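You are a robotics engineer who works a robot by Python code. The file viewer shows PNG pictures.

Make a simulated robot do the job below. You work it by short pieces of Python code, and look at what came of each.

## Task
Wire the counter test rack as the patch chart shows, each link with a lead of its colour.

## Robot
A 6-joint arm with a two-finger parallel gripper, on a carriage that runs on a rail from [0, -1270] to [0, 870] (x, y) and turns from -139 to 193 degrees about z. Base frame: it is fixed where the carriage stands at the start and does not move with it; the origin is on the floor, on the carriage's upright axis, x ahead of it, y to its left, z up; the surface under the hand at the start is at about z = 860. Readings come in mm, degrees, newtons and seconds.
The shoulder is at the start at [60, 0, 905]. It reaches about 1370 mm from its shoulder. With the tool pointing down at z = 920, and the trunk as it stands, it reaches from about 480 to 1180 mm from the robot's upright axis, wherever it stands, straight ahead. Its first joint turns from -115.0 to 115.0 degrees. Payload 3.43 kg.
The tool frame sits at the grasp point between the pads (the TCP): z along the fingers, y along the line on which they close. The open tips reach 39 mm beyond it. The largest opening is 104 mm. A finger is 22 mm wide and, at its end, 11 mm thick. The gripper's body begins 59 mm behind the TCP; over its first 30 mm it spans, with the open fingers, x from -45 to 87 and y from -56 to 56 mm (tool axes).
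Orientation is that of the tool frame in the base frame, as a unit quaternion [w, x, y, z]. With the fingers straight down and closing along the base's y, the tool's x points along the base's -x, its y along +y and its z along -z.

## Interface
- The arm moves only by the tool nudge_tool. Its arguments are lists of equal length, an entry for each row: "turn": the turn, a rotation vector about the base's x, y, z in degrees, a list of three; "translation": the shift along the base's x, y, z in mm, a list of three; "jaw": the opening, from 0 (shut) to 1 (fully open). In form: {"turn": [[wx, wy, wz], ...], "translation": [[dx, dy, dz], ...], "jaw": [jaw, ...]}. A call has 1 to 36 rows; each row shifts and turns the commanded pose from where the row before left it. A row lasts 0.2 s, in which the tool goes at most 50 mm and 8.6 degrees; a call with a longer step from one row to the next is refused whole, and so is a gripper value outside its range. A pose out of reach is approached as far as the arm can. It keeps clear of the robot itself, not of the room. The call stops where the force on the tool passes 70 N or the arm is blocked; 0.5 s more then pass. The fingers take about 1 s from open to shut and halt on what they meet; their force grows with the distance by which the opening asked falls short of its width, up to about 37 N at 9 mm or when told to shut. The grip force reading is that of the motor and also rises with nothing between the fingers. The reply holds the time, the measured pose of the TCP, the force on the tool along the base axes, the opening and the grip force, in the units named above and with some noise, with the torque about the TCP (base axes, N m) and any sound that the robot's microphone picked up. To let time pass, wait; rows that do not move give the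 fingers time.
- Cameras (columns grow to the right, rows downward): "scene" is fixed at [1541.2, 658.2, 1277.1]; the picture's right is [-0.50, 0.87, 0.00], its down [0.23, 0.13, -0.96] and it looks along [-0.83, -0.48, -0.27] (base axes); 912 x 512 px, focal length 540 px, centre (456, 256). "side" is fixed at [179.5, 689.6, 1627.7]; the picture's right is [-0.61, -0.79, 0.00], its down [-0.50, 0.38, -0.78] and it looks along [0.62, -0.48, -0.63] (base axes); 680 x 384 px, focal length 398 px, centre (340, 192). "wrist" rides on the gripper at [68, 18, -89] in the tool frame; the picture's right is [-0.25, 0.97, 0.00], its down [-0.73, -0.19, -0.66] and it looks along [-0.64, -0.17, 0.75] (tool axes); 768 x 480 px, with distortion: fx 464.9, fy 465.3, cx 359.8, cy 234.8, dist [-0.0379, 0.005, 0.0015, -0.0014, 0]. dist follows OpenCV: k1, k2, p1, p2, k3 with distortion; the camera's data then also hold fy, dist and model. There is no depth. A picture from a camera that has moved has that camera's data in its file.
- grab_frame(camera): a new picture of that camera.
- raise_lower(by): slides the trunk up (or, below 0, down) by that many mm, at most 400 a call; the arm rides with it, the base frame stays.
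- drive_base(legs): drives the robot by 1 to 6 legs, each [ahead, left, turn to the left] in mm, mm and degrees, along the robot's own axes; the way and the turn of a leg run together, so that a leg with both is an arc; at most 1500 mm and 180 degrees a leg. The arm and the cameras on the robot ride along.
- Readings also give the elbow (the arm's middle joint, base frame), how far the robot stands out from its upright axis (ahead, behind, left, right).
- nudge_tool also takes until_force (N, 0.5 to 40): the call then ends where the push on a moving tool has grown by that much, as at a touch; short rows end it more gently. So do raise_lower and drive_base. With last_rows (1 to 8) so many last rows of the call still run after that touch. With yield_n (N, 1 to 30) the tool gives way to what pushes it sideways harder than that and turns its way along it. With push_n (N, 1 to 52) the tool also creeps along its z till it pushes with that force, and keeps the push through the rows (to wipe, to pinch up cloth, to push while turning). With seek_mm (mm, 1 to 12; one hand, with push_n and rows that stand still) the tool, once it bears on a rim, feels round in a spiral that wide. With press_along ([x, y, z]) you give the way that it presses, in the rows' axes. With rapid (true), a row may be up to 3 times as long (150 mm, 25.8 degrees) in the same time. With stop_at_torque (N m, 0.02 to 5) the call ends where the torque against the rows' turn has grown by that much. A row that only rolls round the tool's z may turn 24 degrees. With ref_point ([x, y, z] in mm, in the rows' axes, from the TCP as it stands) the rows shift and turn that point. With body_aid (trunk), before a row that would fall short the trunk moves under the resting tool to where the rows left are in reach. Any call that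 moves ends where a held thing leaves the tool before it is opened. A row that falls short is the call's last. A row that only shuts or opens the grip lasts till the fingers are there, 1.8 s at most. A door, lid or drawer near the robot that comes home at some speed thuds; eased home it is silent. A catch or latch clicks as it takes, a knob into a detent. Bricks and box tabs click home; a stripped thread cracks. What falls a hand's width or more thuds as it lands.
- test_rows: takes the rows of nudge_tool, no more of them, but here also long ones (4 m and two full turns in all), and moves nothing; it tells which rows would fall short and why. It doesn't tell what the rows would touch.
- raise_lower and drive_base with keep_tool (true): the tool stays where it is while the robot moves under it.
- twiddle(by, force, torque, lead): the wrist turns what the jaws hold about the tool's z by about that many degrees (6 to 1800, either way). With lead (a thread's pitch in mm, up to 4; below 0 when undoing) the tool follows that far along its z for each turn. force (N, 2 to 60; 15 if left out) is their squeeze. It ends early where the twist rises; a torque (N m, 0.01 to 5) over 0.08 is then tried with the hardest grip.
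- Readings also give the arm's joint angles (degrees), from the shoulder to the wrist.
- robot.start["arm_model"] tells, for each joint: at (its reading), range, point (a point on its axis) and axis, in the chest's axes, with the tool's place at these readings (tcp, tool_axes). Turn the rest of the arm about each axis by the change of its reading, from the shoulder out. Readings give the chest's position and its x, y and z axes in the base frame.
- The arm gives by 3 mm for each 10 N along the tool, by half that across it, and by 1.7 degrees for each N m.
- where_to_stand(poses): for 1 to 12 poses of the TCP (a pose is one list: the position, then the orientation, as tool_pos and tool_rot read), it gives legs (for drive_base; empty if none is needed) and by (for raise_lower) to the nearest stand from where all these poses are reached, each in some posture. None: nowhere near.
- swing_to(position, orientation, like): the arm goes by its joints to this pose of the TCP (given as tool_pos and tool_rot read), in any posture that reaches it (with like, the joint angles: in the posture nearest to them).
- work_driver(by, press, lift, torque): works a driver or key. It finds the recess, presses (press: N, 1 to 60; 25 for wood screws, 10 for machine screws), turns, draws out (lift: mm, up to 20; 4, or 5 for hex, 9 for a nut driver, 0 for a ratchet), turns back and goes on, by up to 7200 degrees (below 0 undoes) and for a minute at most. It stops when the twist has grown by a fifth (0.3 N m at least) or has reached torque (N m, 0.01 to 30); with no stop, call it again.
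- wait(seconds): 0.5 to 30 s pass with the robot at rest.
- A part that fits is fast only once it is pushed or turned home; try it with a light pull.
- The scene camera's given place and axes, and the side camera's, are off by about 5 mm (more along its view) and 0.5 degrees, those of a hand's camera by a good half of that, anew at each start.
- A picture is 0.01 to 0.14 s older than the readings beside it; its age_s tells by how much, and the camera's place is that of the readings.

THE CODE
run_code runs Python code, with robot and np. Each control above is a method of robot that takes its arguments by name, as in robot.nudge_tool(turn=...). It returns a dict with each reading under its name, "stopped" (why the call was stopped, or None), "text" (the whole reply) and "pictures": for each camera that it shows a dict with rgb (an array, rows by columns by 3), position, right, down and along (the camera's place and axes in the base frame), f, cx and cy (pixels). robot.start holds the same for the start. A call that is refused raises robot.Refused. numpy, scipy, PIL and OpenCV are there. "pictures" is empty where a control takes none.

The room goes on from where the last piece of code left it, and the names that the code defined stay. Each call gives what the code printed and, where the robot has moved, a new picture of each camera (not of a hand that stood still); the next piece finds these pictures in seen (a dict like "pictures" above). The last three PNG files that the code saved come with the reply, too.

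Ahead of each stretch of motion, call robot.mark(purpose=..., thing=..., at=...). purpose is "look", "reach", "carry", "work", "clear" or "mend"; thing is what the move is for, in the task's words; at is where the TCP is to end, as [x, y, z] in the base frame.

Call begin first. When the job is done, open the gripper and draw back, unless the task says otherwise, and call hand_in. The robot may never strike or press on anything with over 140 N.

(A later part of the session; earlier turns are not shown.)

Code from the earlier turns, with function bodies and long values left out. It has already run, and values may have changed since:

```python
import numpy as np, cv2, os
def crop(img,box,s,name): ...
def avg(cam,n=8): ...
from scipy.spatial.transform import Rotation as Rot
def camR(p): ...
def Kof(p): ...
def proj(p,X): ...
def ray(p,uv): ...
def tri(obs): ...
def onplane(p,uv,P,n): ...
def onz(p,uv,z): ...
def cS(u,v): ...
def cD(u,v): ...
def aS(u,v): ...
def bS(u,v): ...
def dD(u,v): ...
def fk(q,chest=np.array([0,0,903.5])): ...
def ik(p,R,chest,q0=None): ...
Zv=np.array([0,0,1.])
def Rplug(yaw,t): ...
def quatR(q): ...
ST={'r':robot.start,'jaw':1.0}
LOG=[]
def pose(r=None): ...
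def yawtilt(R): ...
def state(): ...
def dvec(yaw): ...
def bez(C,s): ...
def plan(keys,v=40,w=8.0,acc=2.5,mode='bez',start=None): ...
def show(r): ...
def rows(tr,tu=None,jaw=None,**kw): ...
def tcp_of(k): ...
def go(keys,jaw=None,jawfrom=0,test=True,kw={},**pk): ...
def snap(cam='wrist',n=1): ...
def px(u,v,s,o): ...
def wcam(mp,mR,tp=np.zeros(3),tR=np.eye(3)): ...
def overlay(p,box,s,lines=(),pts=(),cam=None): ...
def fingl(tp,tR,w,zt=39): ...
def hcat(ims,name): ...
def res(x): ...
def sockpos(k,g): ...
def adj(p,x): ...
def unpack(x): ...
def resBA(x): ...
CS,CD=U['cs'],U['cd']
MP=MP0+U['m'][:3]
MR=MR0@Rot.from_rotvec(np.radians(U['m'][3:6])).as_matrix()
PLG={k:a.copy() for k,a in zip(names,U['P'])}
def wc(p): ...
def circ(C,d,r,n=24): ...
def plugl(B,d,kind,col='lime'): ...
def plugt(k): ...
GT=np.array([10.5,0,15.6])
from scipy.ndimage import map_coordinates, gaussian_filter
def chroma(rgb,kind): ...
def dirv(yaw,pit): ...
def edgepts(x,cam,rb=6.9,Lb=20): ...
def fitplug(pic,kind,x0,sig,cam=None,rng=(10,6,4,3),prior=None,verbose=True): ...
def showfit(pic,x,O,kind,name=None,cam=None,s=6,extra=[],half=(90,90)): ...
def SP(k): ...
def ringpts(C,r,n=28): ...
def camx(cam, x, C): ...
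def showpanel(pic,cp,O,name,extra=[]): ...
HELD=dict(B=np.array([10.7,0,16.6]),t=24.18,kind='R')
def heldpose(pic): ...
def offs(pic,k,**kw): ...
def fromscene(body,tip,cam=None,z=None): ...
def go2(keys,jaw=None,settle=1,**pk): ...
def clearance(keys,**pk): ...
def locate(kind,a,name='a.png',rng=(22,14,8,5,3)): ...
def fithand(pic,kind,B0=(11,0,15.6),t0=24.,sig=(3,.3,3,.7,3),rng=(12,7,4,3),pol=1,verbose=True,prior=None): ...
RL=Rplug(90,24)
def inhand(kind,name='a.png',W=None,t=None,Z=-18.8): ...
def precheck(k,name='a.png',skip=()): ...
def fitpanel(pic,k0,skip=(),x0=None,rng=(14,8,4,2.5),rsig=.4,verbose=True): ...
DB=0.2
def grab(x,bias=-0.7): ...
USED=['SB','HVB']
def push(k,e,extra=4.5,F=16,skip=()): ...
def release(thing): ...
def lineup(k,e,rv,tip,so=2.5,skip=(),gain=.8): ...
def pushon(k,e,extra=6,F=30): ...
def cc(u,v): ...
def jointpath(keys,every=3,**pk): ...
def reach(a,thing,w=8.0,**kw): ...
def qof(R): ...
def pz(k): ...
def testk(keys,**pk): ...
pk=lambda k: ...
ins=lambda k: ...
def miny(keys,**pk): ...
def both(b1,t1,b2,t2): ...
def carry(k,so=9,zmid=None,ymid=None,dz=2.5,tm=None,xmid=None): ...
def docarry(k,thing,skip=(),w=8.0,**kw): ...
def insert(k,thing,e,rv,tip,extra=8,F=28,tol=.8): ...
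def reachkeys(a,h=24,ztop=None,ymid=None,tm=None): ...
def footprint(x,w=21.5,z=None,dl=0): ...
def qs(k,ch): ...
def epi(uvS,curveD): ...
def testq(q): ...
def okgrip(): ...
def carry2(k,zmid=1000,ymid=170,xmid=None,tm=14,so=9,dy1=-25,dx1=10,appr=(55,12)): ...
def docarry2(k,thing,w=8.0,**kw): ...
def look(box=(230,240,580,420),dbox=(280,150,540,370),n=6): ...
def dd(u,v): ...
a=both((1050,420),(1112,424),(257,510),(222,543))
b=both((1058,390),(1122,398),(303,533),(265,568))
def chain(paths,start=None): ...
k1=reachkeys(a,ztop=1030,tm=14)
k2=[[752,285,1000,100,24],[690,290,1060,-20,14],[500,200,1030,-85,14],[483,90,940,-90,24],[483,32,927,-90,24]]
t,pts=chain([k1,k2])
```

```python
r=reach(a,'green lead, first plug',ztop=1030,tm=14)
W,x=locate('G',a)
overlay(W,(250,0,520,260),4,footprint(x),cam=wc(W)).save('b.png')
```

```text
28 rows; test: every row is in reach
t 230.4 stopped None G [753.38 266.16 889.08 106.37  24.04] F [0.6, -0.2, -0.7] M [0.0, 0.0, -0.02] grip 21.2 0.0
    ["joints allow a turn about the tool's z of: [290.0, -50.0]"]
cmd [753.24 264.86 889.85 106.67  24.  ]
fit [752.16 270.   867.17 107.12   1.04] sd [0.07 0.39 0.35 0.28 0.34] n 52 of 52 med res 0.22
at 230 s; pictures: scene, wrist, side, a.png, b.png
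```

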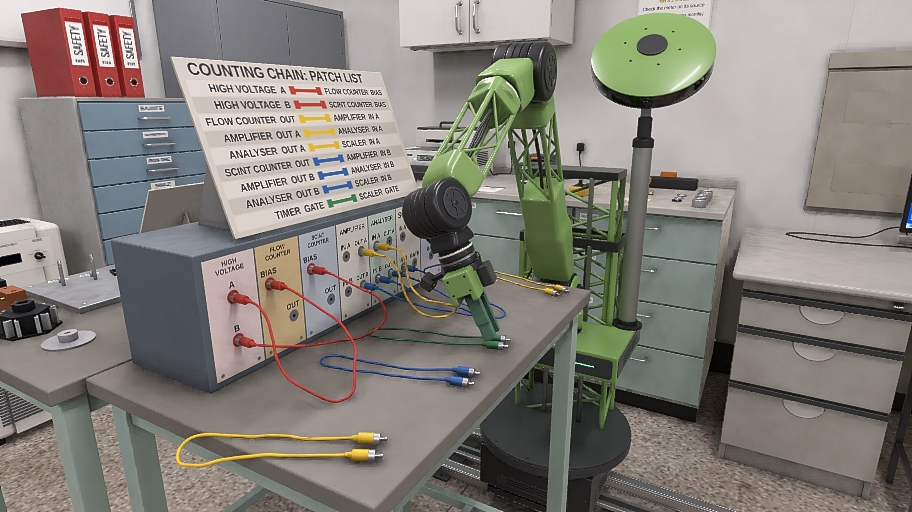

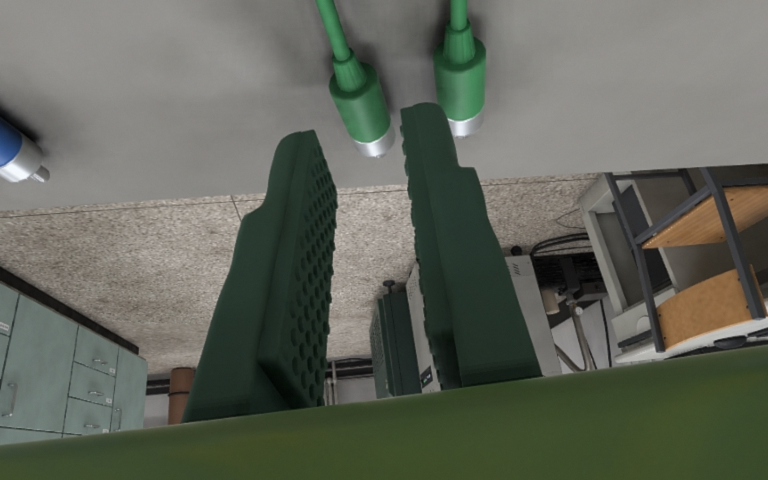

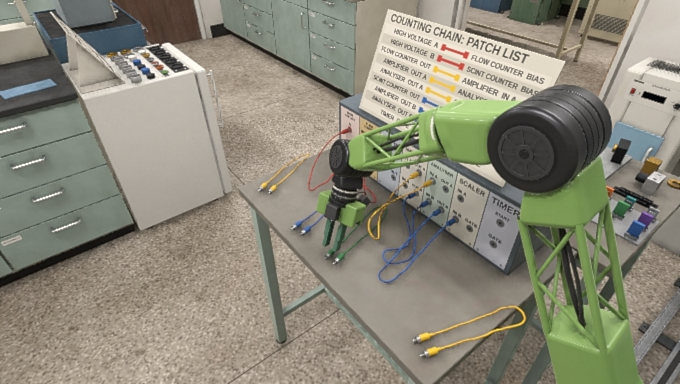

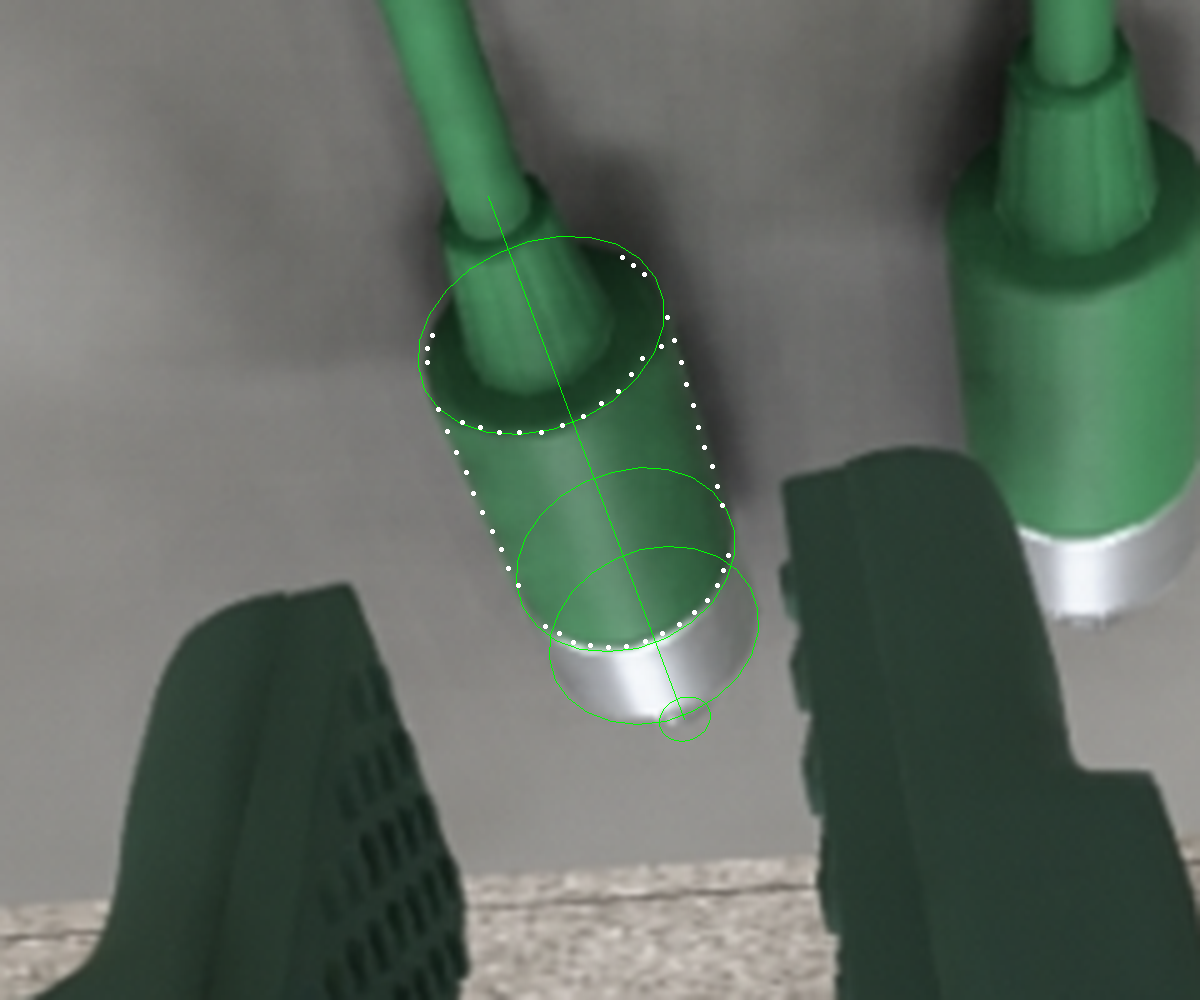

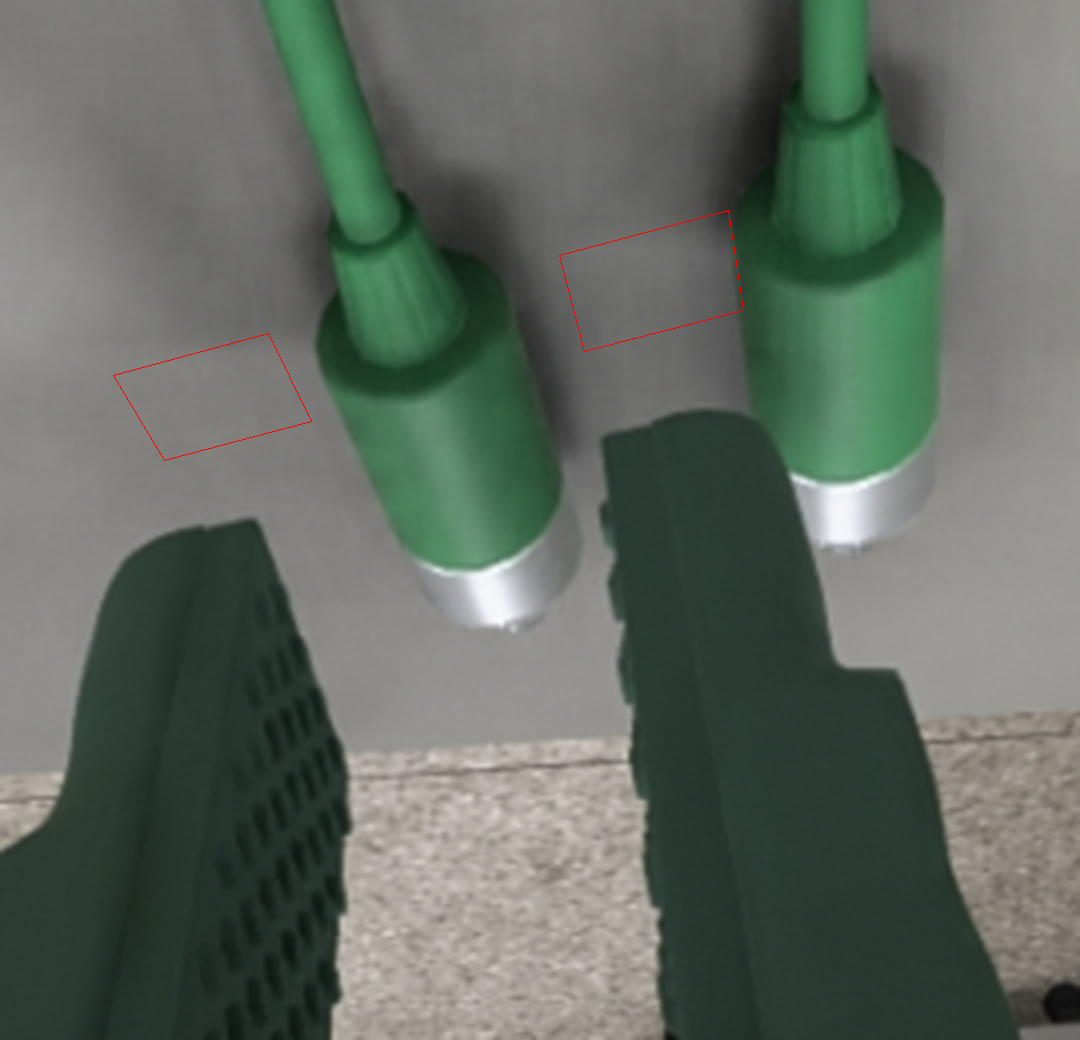

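```python
x2=x.copy(); x2[:3]-=1.2*np.cross(Zv,dvec(x[3]))
r=grab(x2); W=inhand('G'); print(okgrip())
overlay(W,(300,80,430,230),7).save('b.png')
```

```text
t 233.7 stopped None G [754.67 269.54 868.17 107.37  24.11] F [0.6, -0.3, 0.6] M [0.03, 0.0, -0.01] grip 14.2 36.5
    ["joints allow a turn about the tool's z of: [290.0, -50.0]", 'a touch in row 8; it went on from row 11']
hand fit: lat -0.31 d -7.72 Z -14.69 yaw 2.08 t 20.20 sd [0.22 0.83 0.83 0.65 1.36] n 21 res 0.78
hand fit: lat 0.25 d -4.27 Z -18.00 yaw 1.02 t 24.18 sd [0.19 1.12 0.69 0.85 0.22] n 19 res 1.27
[11.04  0.05 14.79] 24.18 -4.07
True
at 234 s; pictures: scene, wrist, side, a.png, b.png
```

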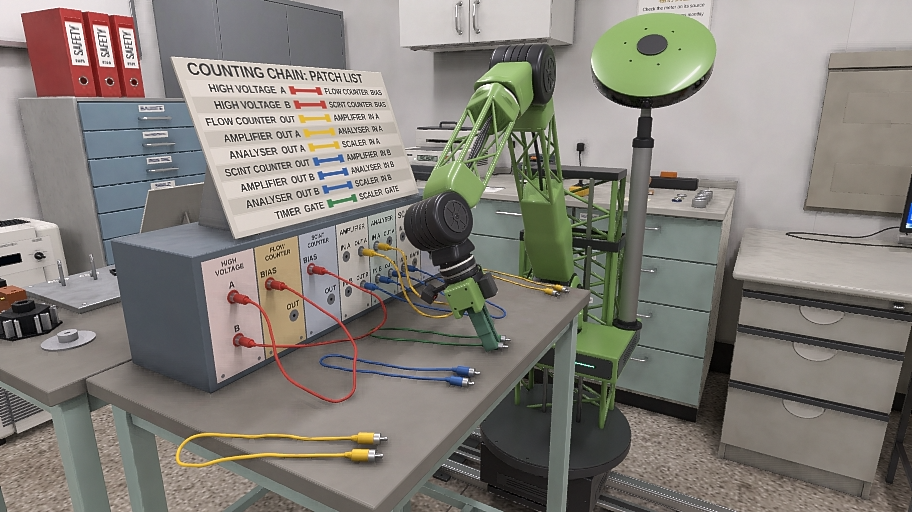

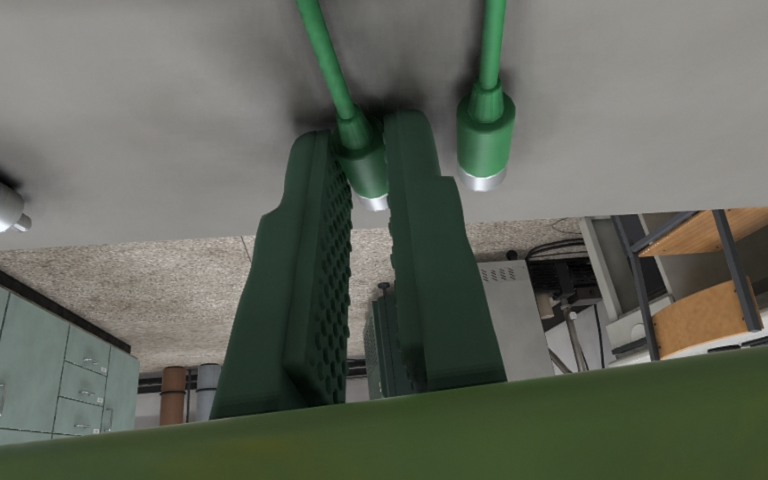

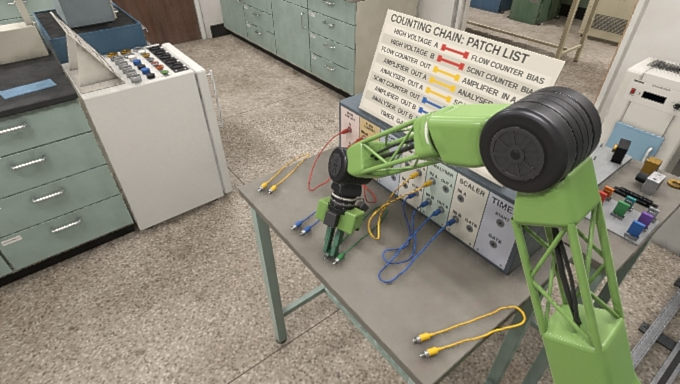

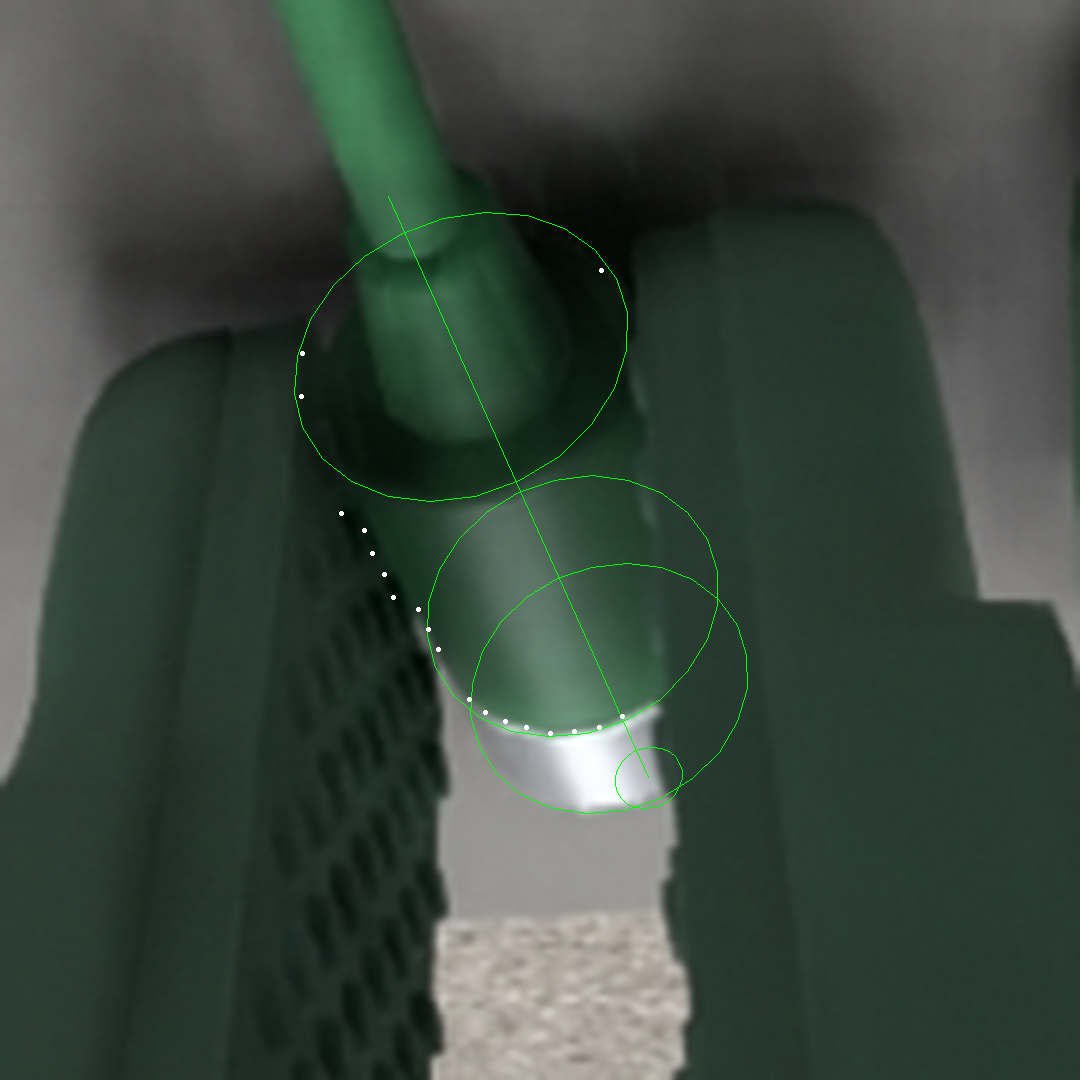

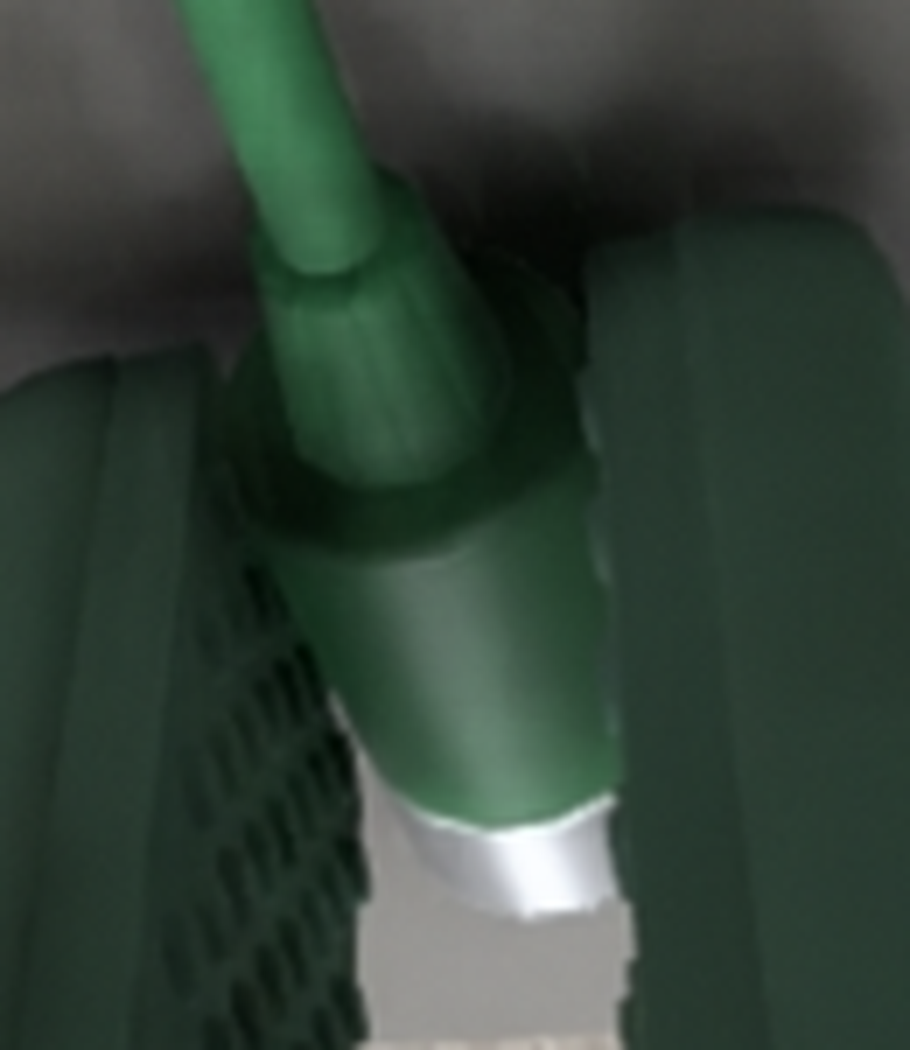

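```python
def collar(rgb,Z=-18.95,t=24.2,d0=-3):
    R=Rplug(90,24); cam=wcam(MP,MR,np.zeros(3),R); im=np.asarray(rgb,float)
    sat=gaussian_filter((im.max(-1)-im.min(-1))/(im.sum(-1)/3+10),.5); lu=gaussian_filter(im.min(-1),.5)
    def ring(d):
        p=np.radians(t-24); ax=np.array([0,np.cos(p),np.sin(p)]); up=np.array([0,-np.sin(p),np.cos(p)])
        an=np.radians(np.linspace(-22,30,12)); return proj(cam,np.array([-.08,d,Z])+20*ax+7*(np.cos(an)[:,None]*up+np.sin(an)[:,None]*np.array([1,0,0])))
    ds=np.arange(-8,2,.02); sc=[]
    for d in ds:
        u=ring(d); sc.append(np.mean(map_coordinates(lu,[u[:,1]+.8,u[:,0]],order=3)-map_coordinates(lu,[u[:,1]-.8,u[:,0]],order=3)))
    return ds[int(np.argmax(sc))],max(sc)
for r_ in LOG:
    if r_['grip_width']<15 and 'touch in row' in r_['text'] and 'wrist' in r_.get('pictures',{}):
        print(r_['time'],np.round(collar(r_['pictures']['wrist']['rgb']),2))
print(collar(W['rgb']))
```

```text
(np.float64(-2.880000000000109), np.float64(83.76323558330766))
at 234 s; pictures: none, as the robot has not moved
```

```python
print(len(LOG)); 
for r_ in LOG[-14:]:
    print(r_['time'],r_['grip_width'],list(r_['pictures'].keys()), np.round(collar(r_['pictures']['wrist']['rgb']),2) if 'wrist' in r_['pictures'] else '')
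d_=collar(W['rgb'])[0]
HELD.update(B=RL.T@np.array([-.05,d_+DB,-18.95]),t=24.2,d=d_+DB)
B,dv=heldpose(W); overlay(W,(320,90,420,230),8,plugl(B,dv,'G'),cam=wc(W)).save('a.png')
```

```text
70
193.3 21.4 [] 
196.3 14.0 [] 
201.9 14.0 [] 
203.4 14.0 [] 
205.9 13.9 [] 
206.8 21.3 [] 
212.2 21.3 [] 
215.4 13.8 [] 
220.6 13.8 [] 
221.8 13.8 [] 
223.7 13.8 [] 
224.5 21.2 [] 
230.4 21.2 [] 
233.7 14.2 []
at 234 s; pictures: a.png
```

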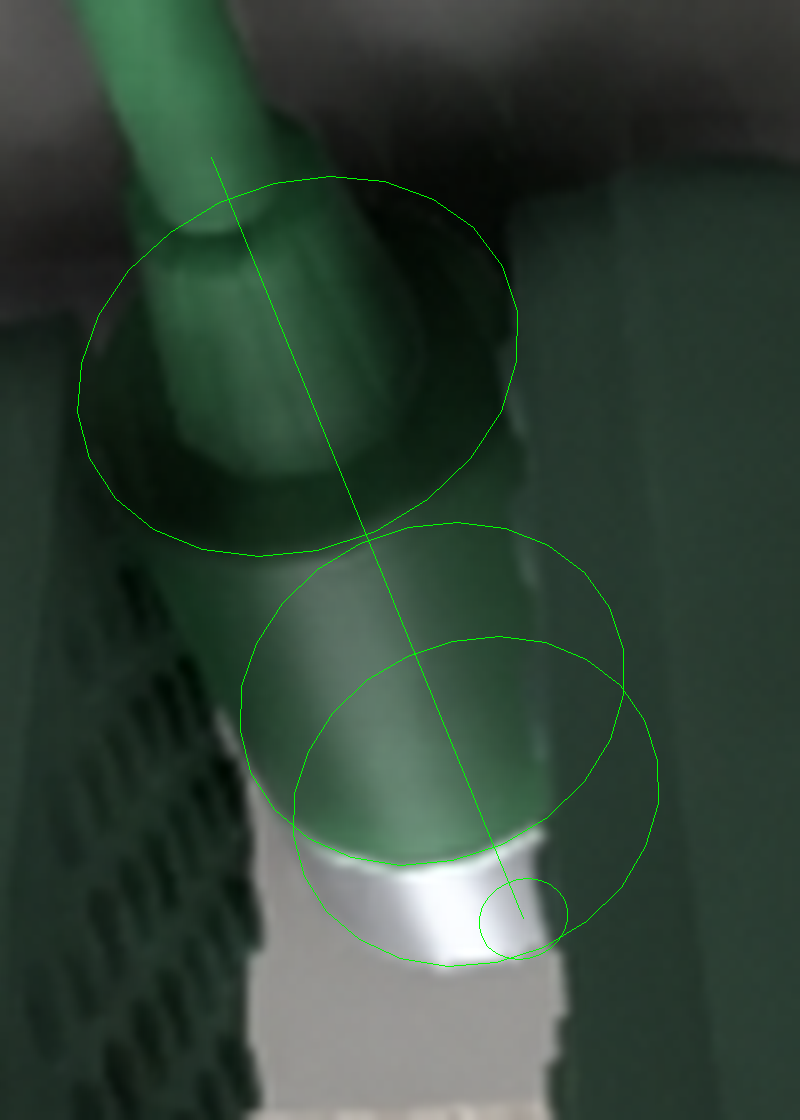

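```python
def docarry3(k,thing,mid,appr=(58,13),w=8.0,so=9):
    e=carry(k,so=so)[-1]; ks=[np.array(m,float) for m in mid]+[e+[0,appr[0],appr[1],0,0],e]
    print(miny(ks).round(0)); robot.mark(purpose='carry',thing=thing,at=tcp_of(ks[-1])); r=go2(ks,settle=2,w=w); print('cmd',ks[-1])
    assert r is not None
    return precheck(k,skip=USED)
W,e,rv,tip=docarry3('TG','green lead, first plug',[[756,285,1000,100,24],[700,290,1060,-25,14],[500,205,1030,-85,14]])
```

```text
[114. 115. 117. 119. 122. 125. 130. 134. 140. 145. 151. 157. 162. 168. 172. 176. 179. 180. 176. 170. 164. 158. 150. 137. 122. 101.  73.  39.  17.  10.]
29 rows; test: every row is in reach
t 240.0 stopped None G [483.56  30.5  924.27 -90.18  24.16] F [-0.6, 0.7, -0.9] M [0.0, -0.01, -0.03] grip 14.2 36.8
    ['mean force: [-0.01, -0.24, 0.31]', "joints allow a turn about the tool's z of: [60.0, -280.0]"]
cmd [483.16  32.68 926.62 -90.    24.2 ]
panel [ 0.76 -0.38  0.95 -0.02  0.04 -0.02] sd [0.04 0.11 0.06] CG:28/0.12 TG:9/0.15 s5-:14/0.14 s5+:14/0.13 s6-:14/0.14 s6+:14/0.27
tip to socket [ 0.49 -7.19  0.83] turn [-0.05  0.    0.16]
cam in tool [ 68.51  18.56 -89.54]
at 240 s; pictures: scene, wrist, side, a.png, b.png
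```

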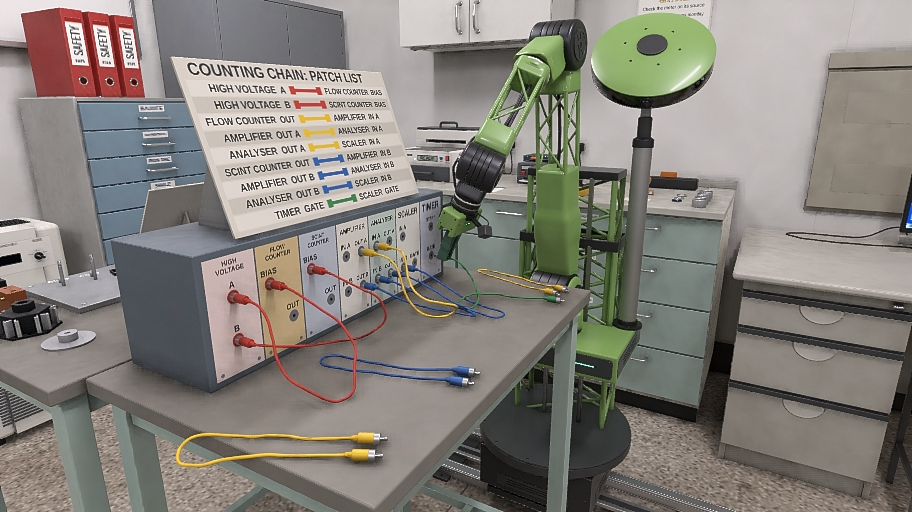

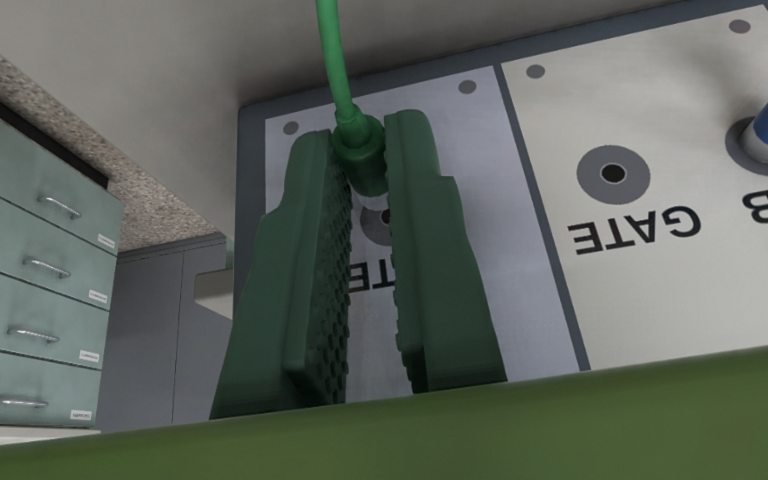

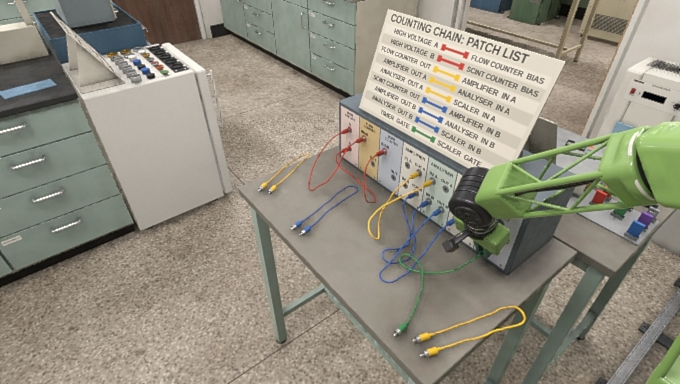

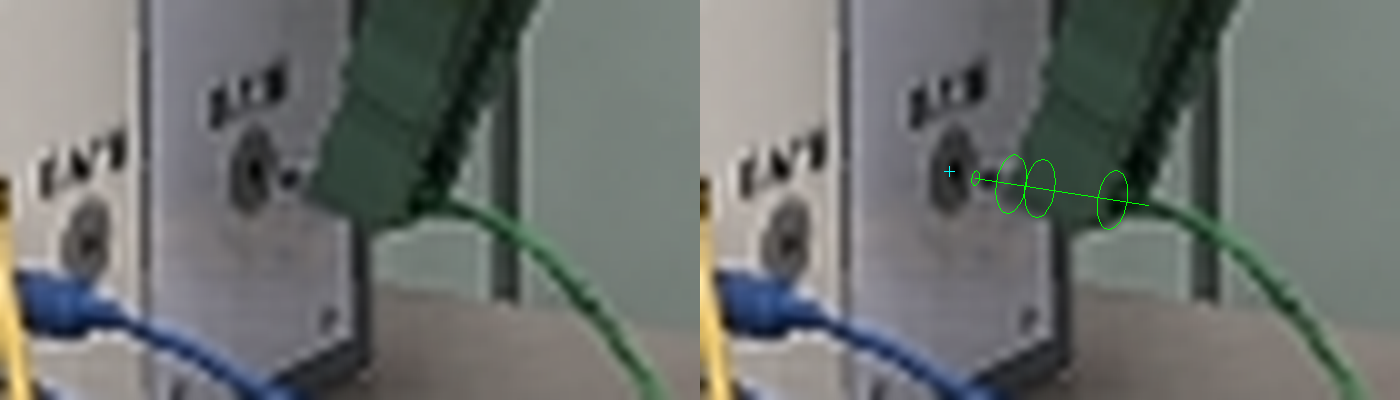

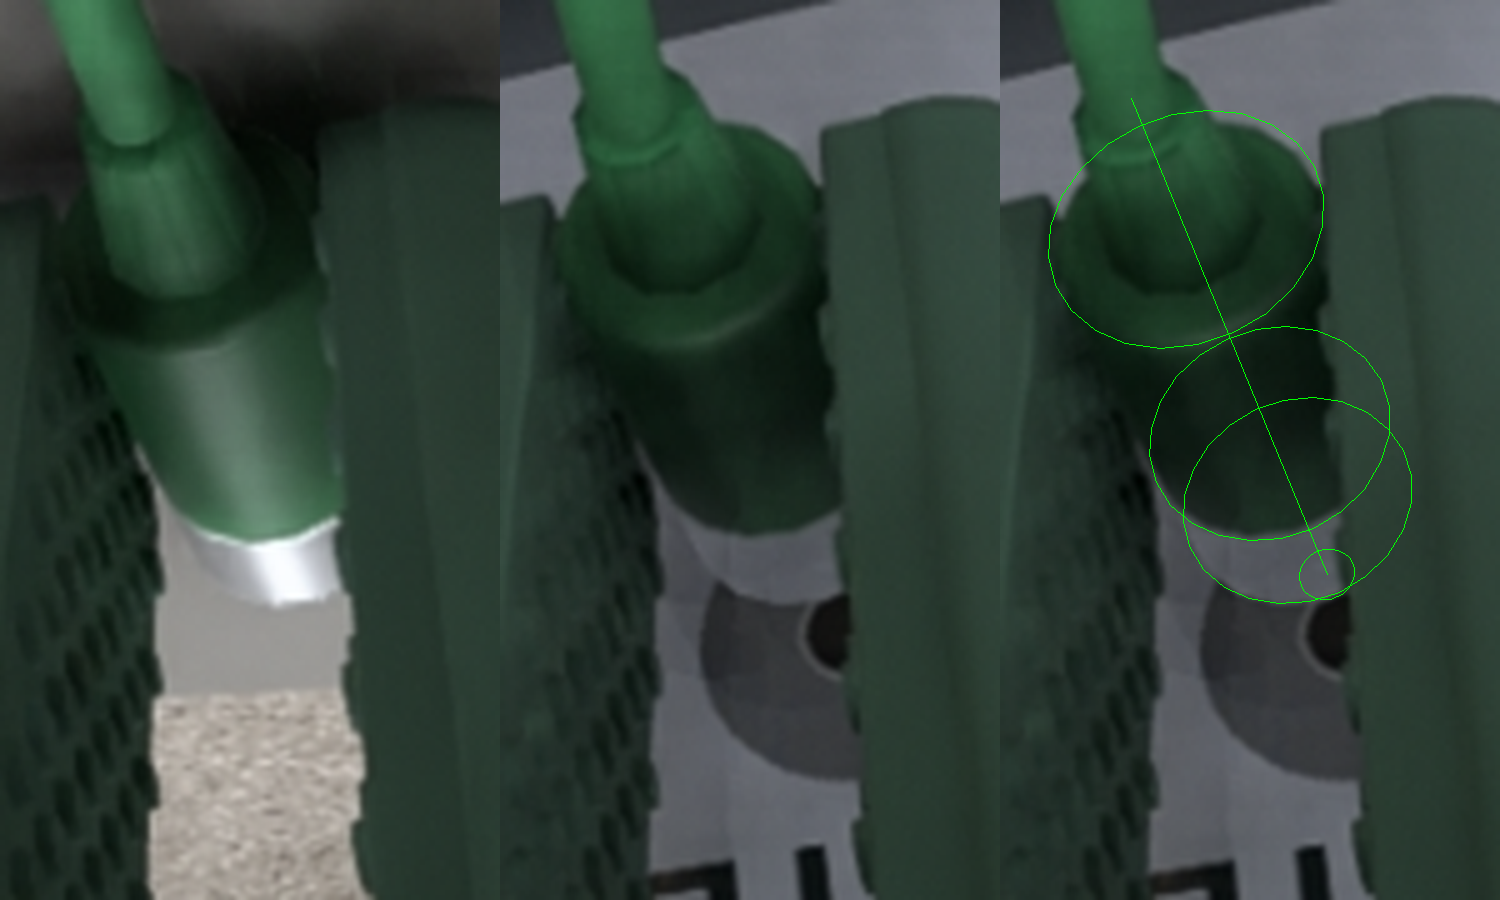

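```python
HELD.update(B=RL.T@np.array([-.05,-2.2,-18.95]),d=-2.2)
e,rv,tip=offs(W,'TG',skip=USED)
W,e,rv,tip=insert('TG','green lead, first plug',e,rv,tip,extra=5,F=26,tol=1.05)
```

```text
panel [ 0.76 -0.38  0.95 -0.02  0.04 -0.02] sd [0.04 0.11 0.06] CG:28/0.12 TG:9/0.15 s5-:14/0.14 s5+:14/0.13 s6-:14/0.14 s6+:14/0.27
tip to socket [ 0.49 -6.71  0.82] turn [-0.05  0.    0.16]
t 242.1 stopped None G [483.72  14.04 926.41 -89.97  23.41] F [-0.4, 14.9, -0.6] M [0.28, -0.05, 0.0] grip 14.2 37.5
    ["joints allow a turn about the tool's z of: [60.0, -270.0]", 'heard: snap']
panel [ 0.89 -0.01  1.47  0.29  0.16 -0.15] sd [0.12 0.15 0.07] CG:28/0.13 s5-:14/0.25 s6-:14/0.13 s6+:14/0.25
tip to socket [ 0.32 10.11 -0.3 ] turn [-0.49  0.   -0.18]
overshoot 4.8922961311447
at 242 s; pictures: scene, wrist, side, b.png
```

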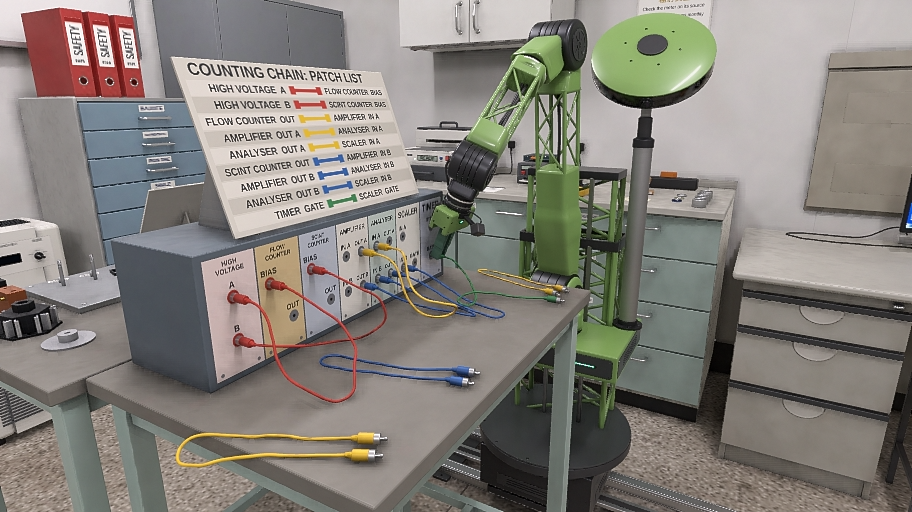

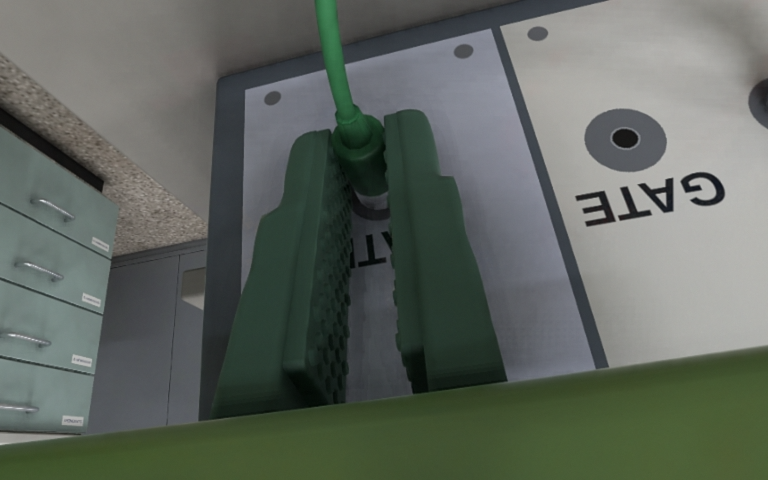

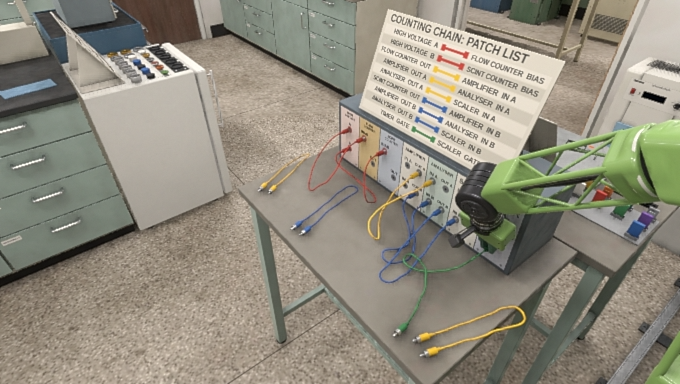

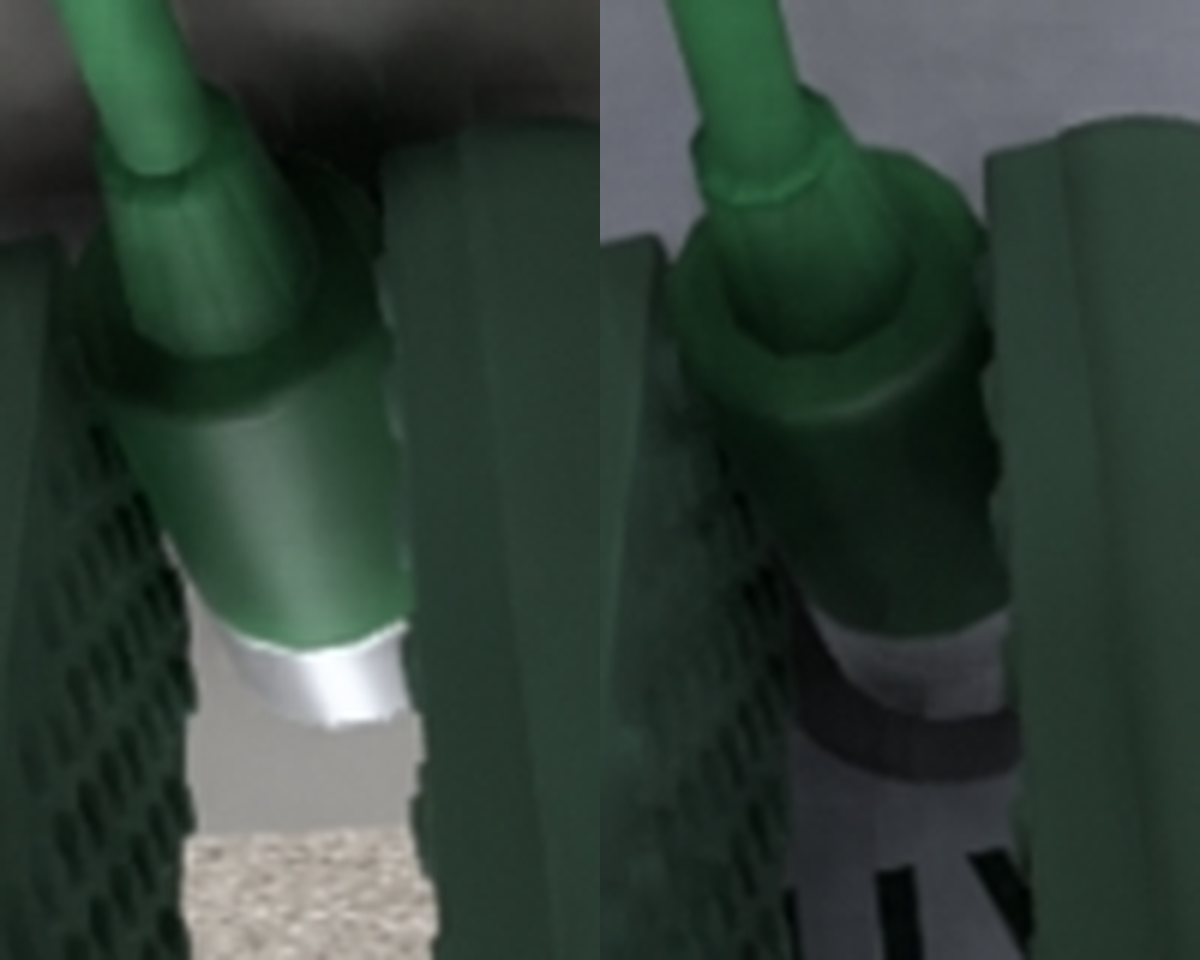

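```python
USED.append('TG'); r=release('green lead, first plug'); S,D=look()
```

```text
t 243.0 stopped None G [483.05  13.85 928.3  -90.03  23.67] F [0.3, -0.6, 0.7] M [-0.01, -0.02, -0.04] grip 21.7 0.1
    ["joints allow a turn about the tool's z of: [60.0, -270.0]"]
at 243 s; pictures: scene, wrist, side, c.png, d.png
```

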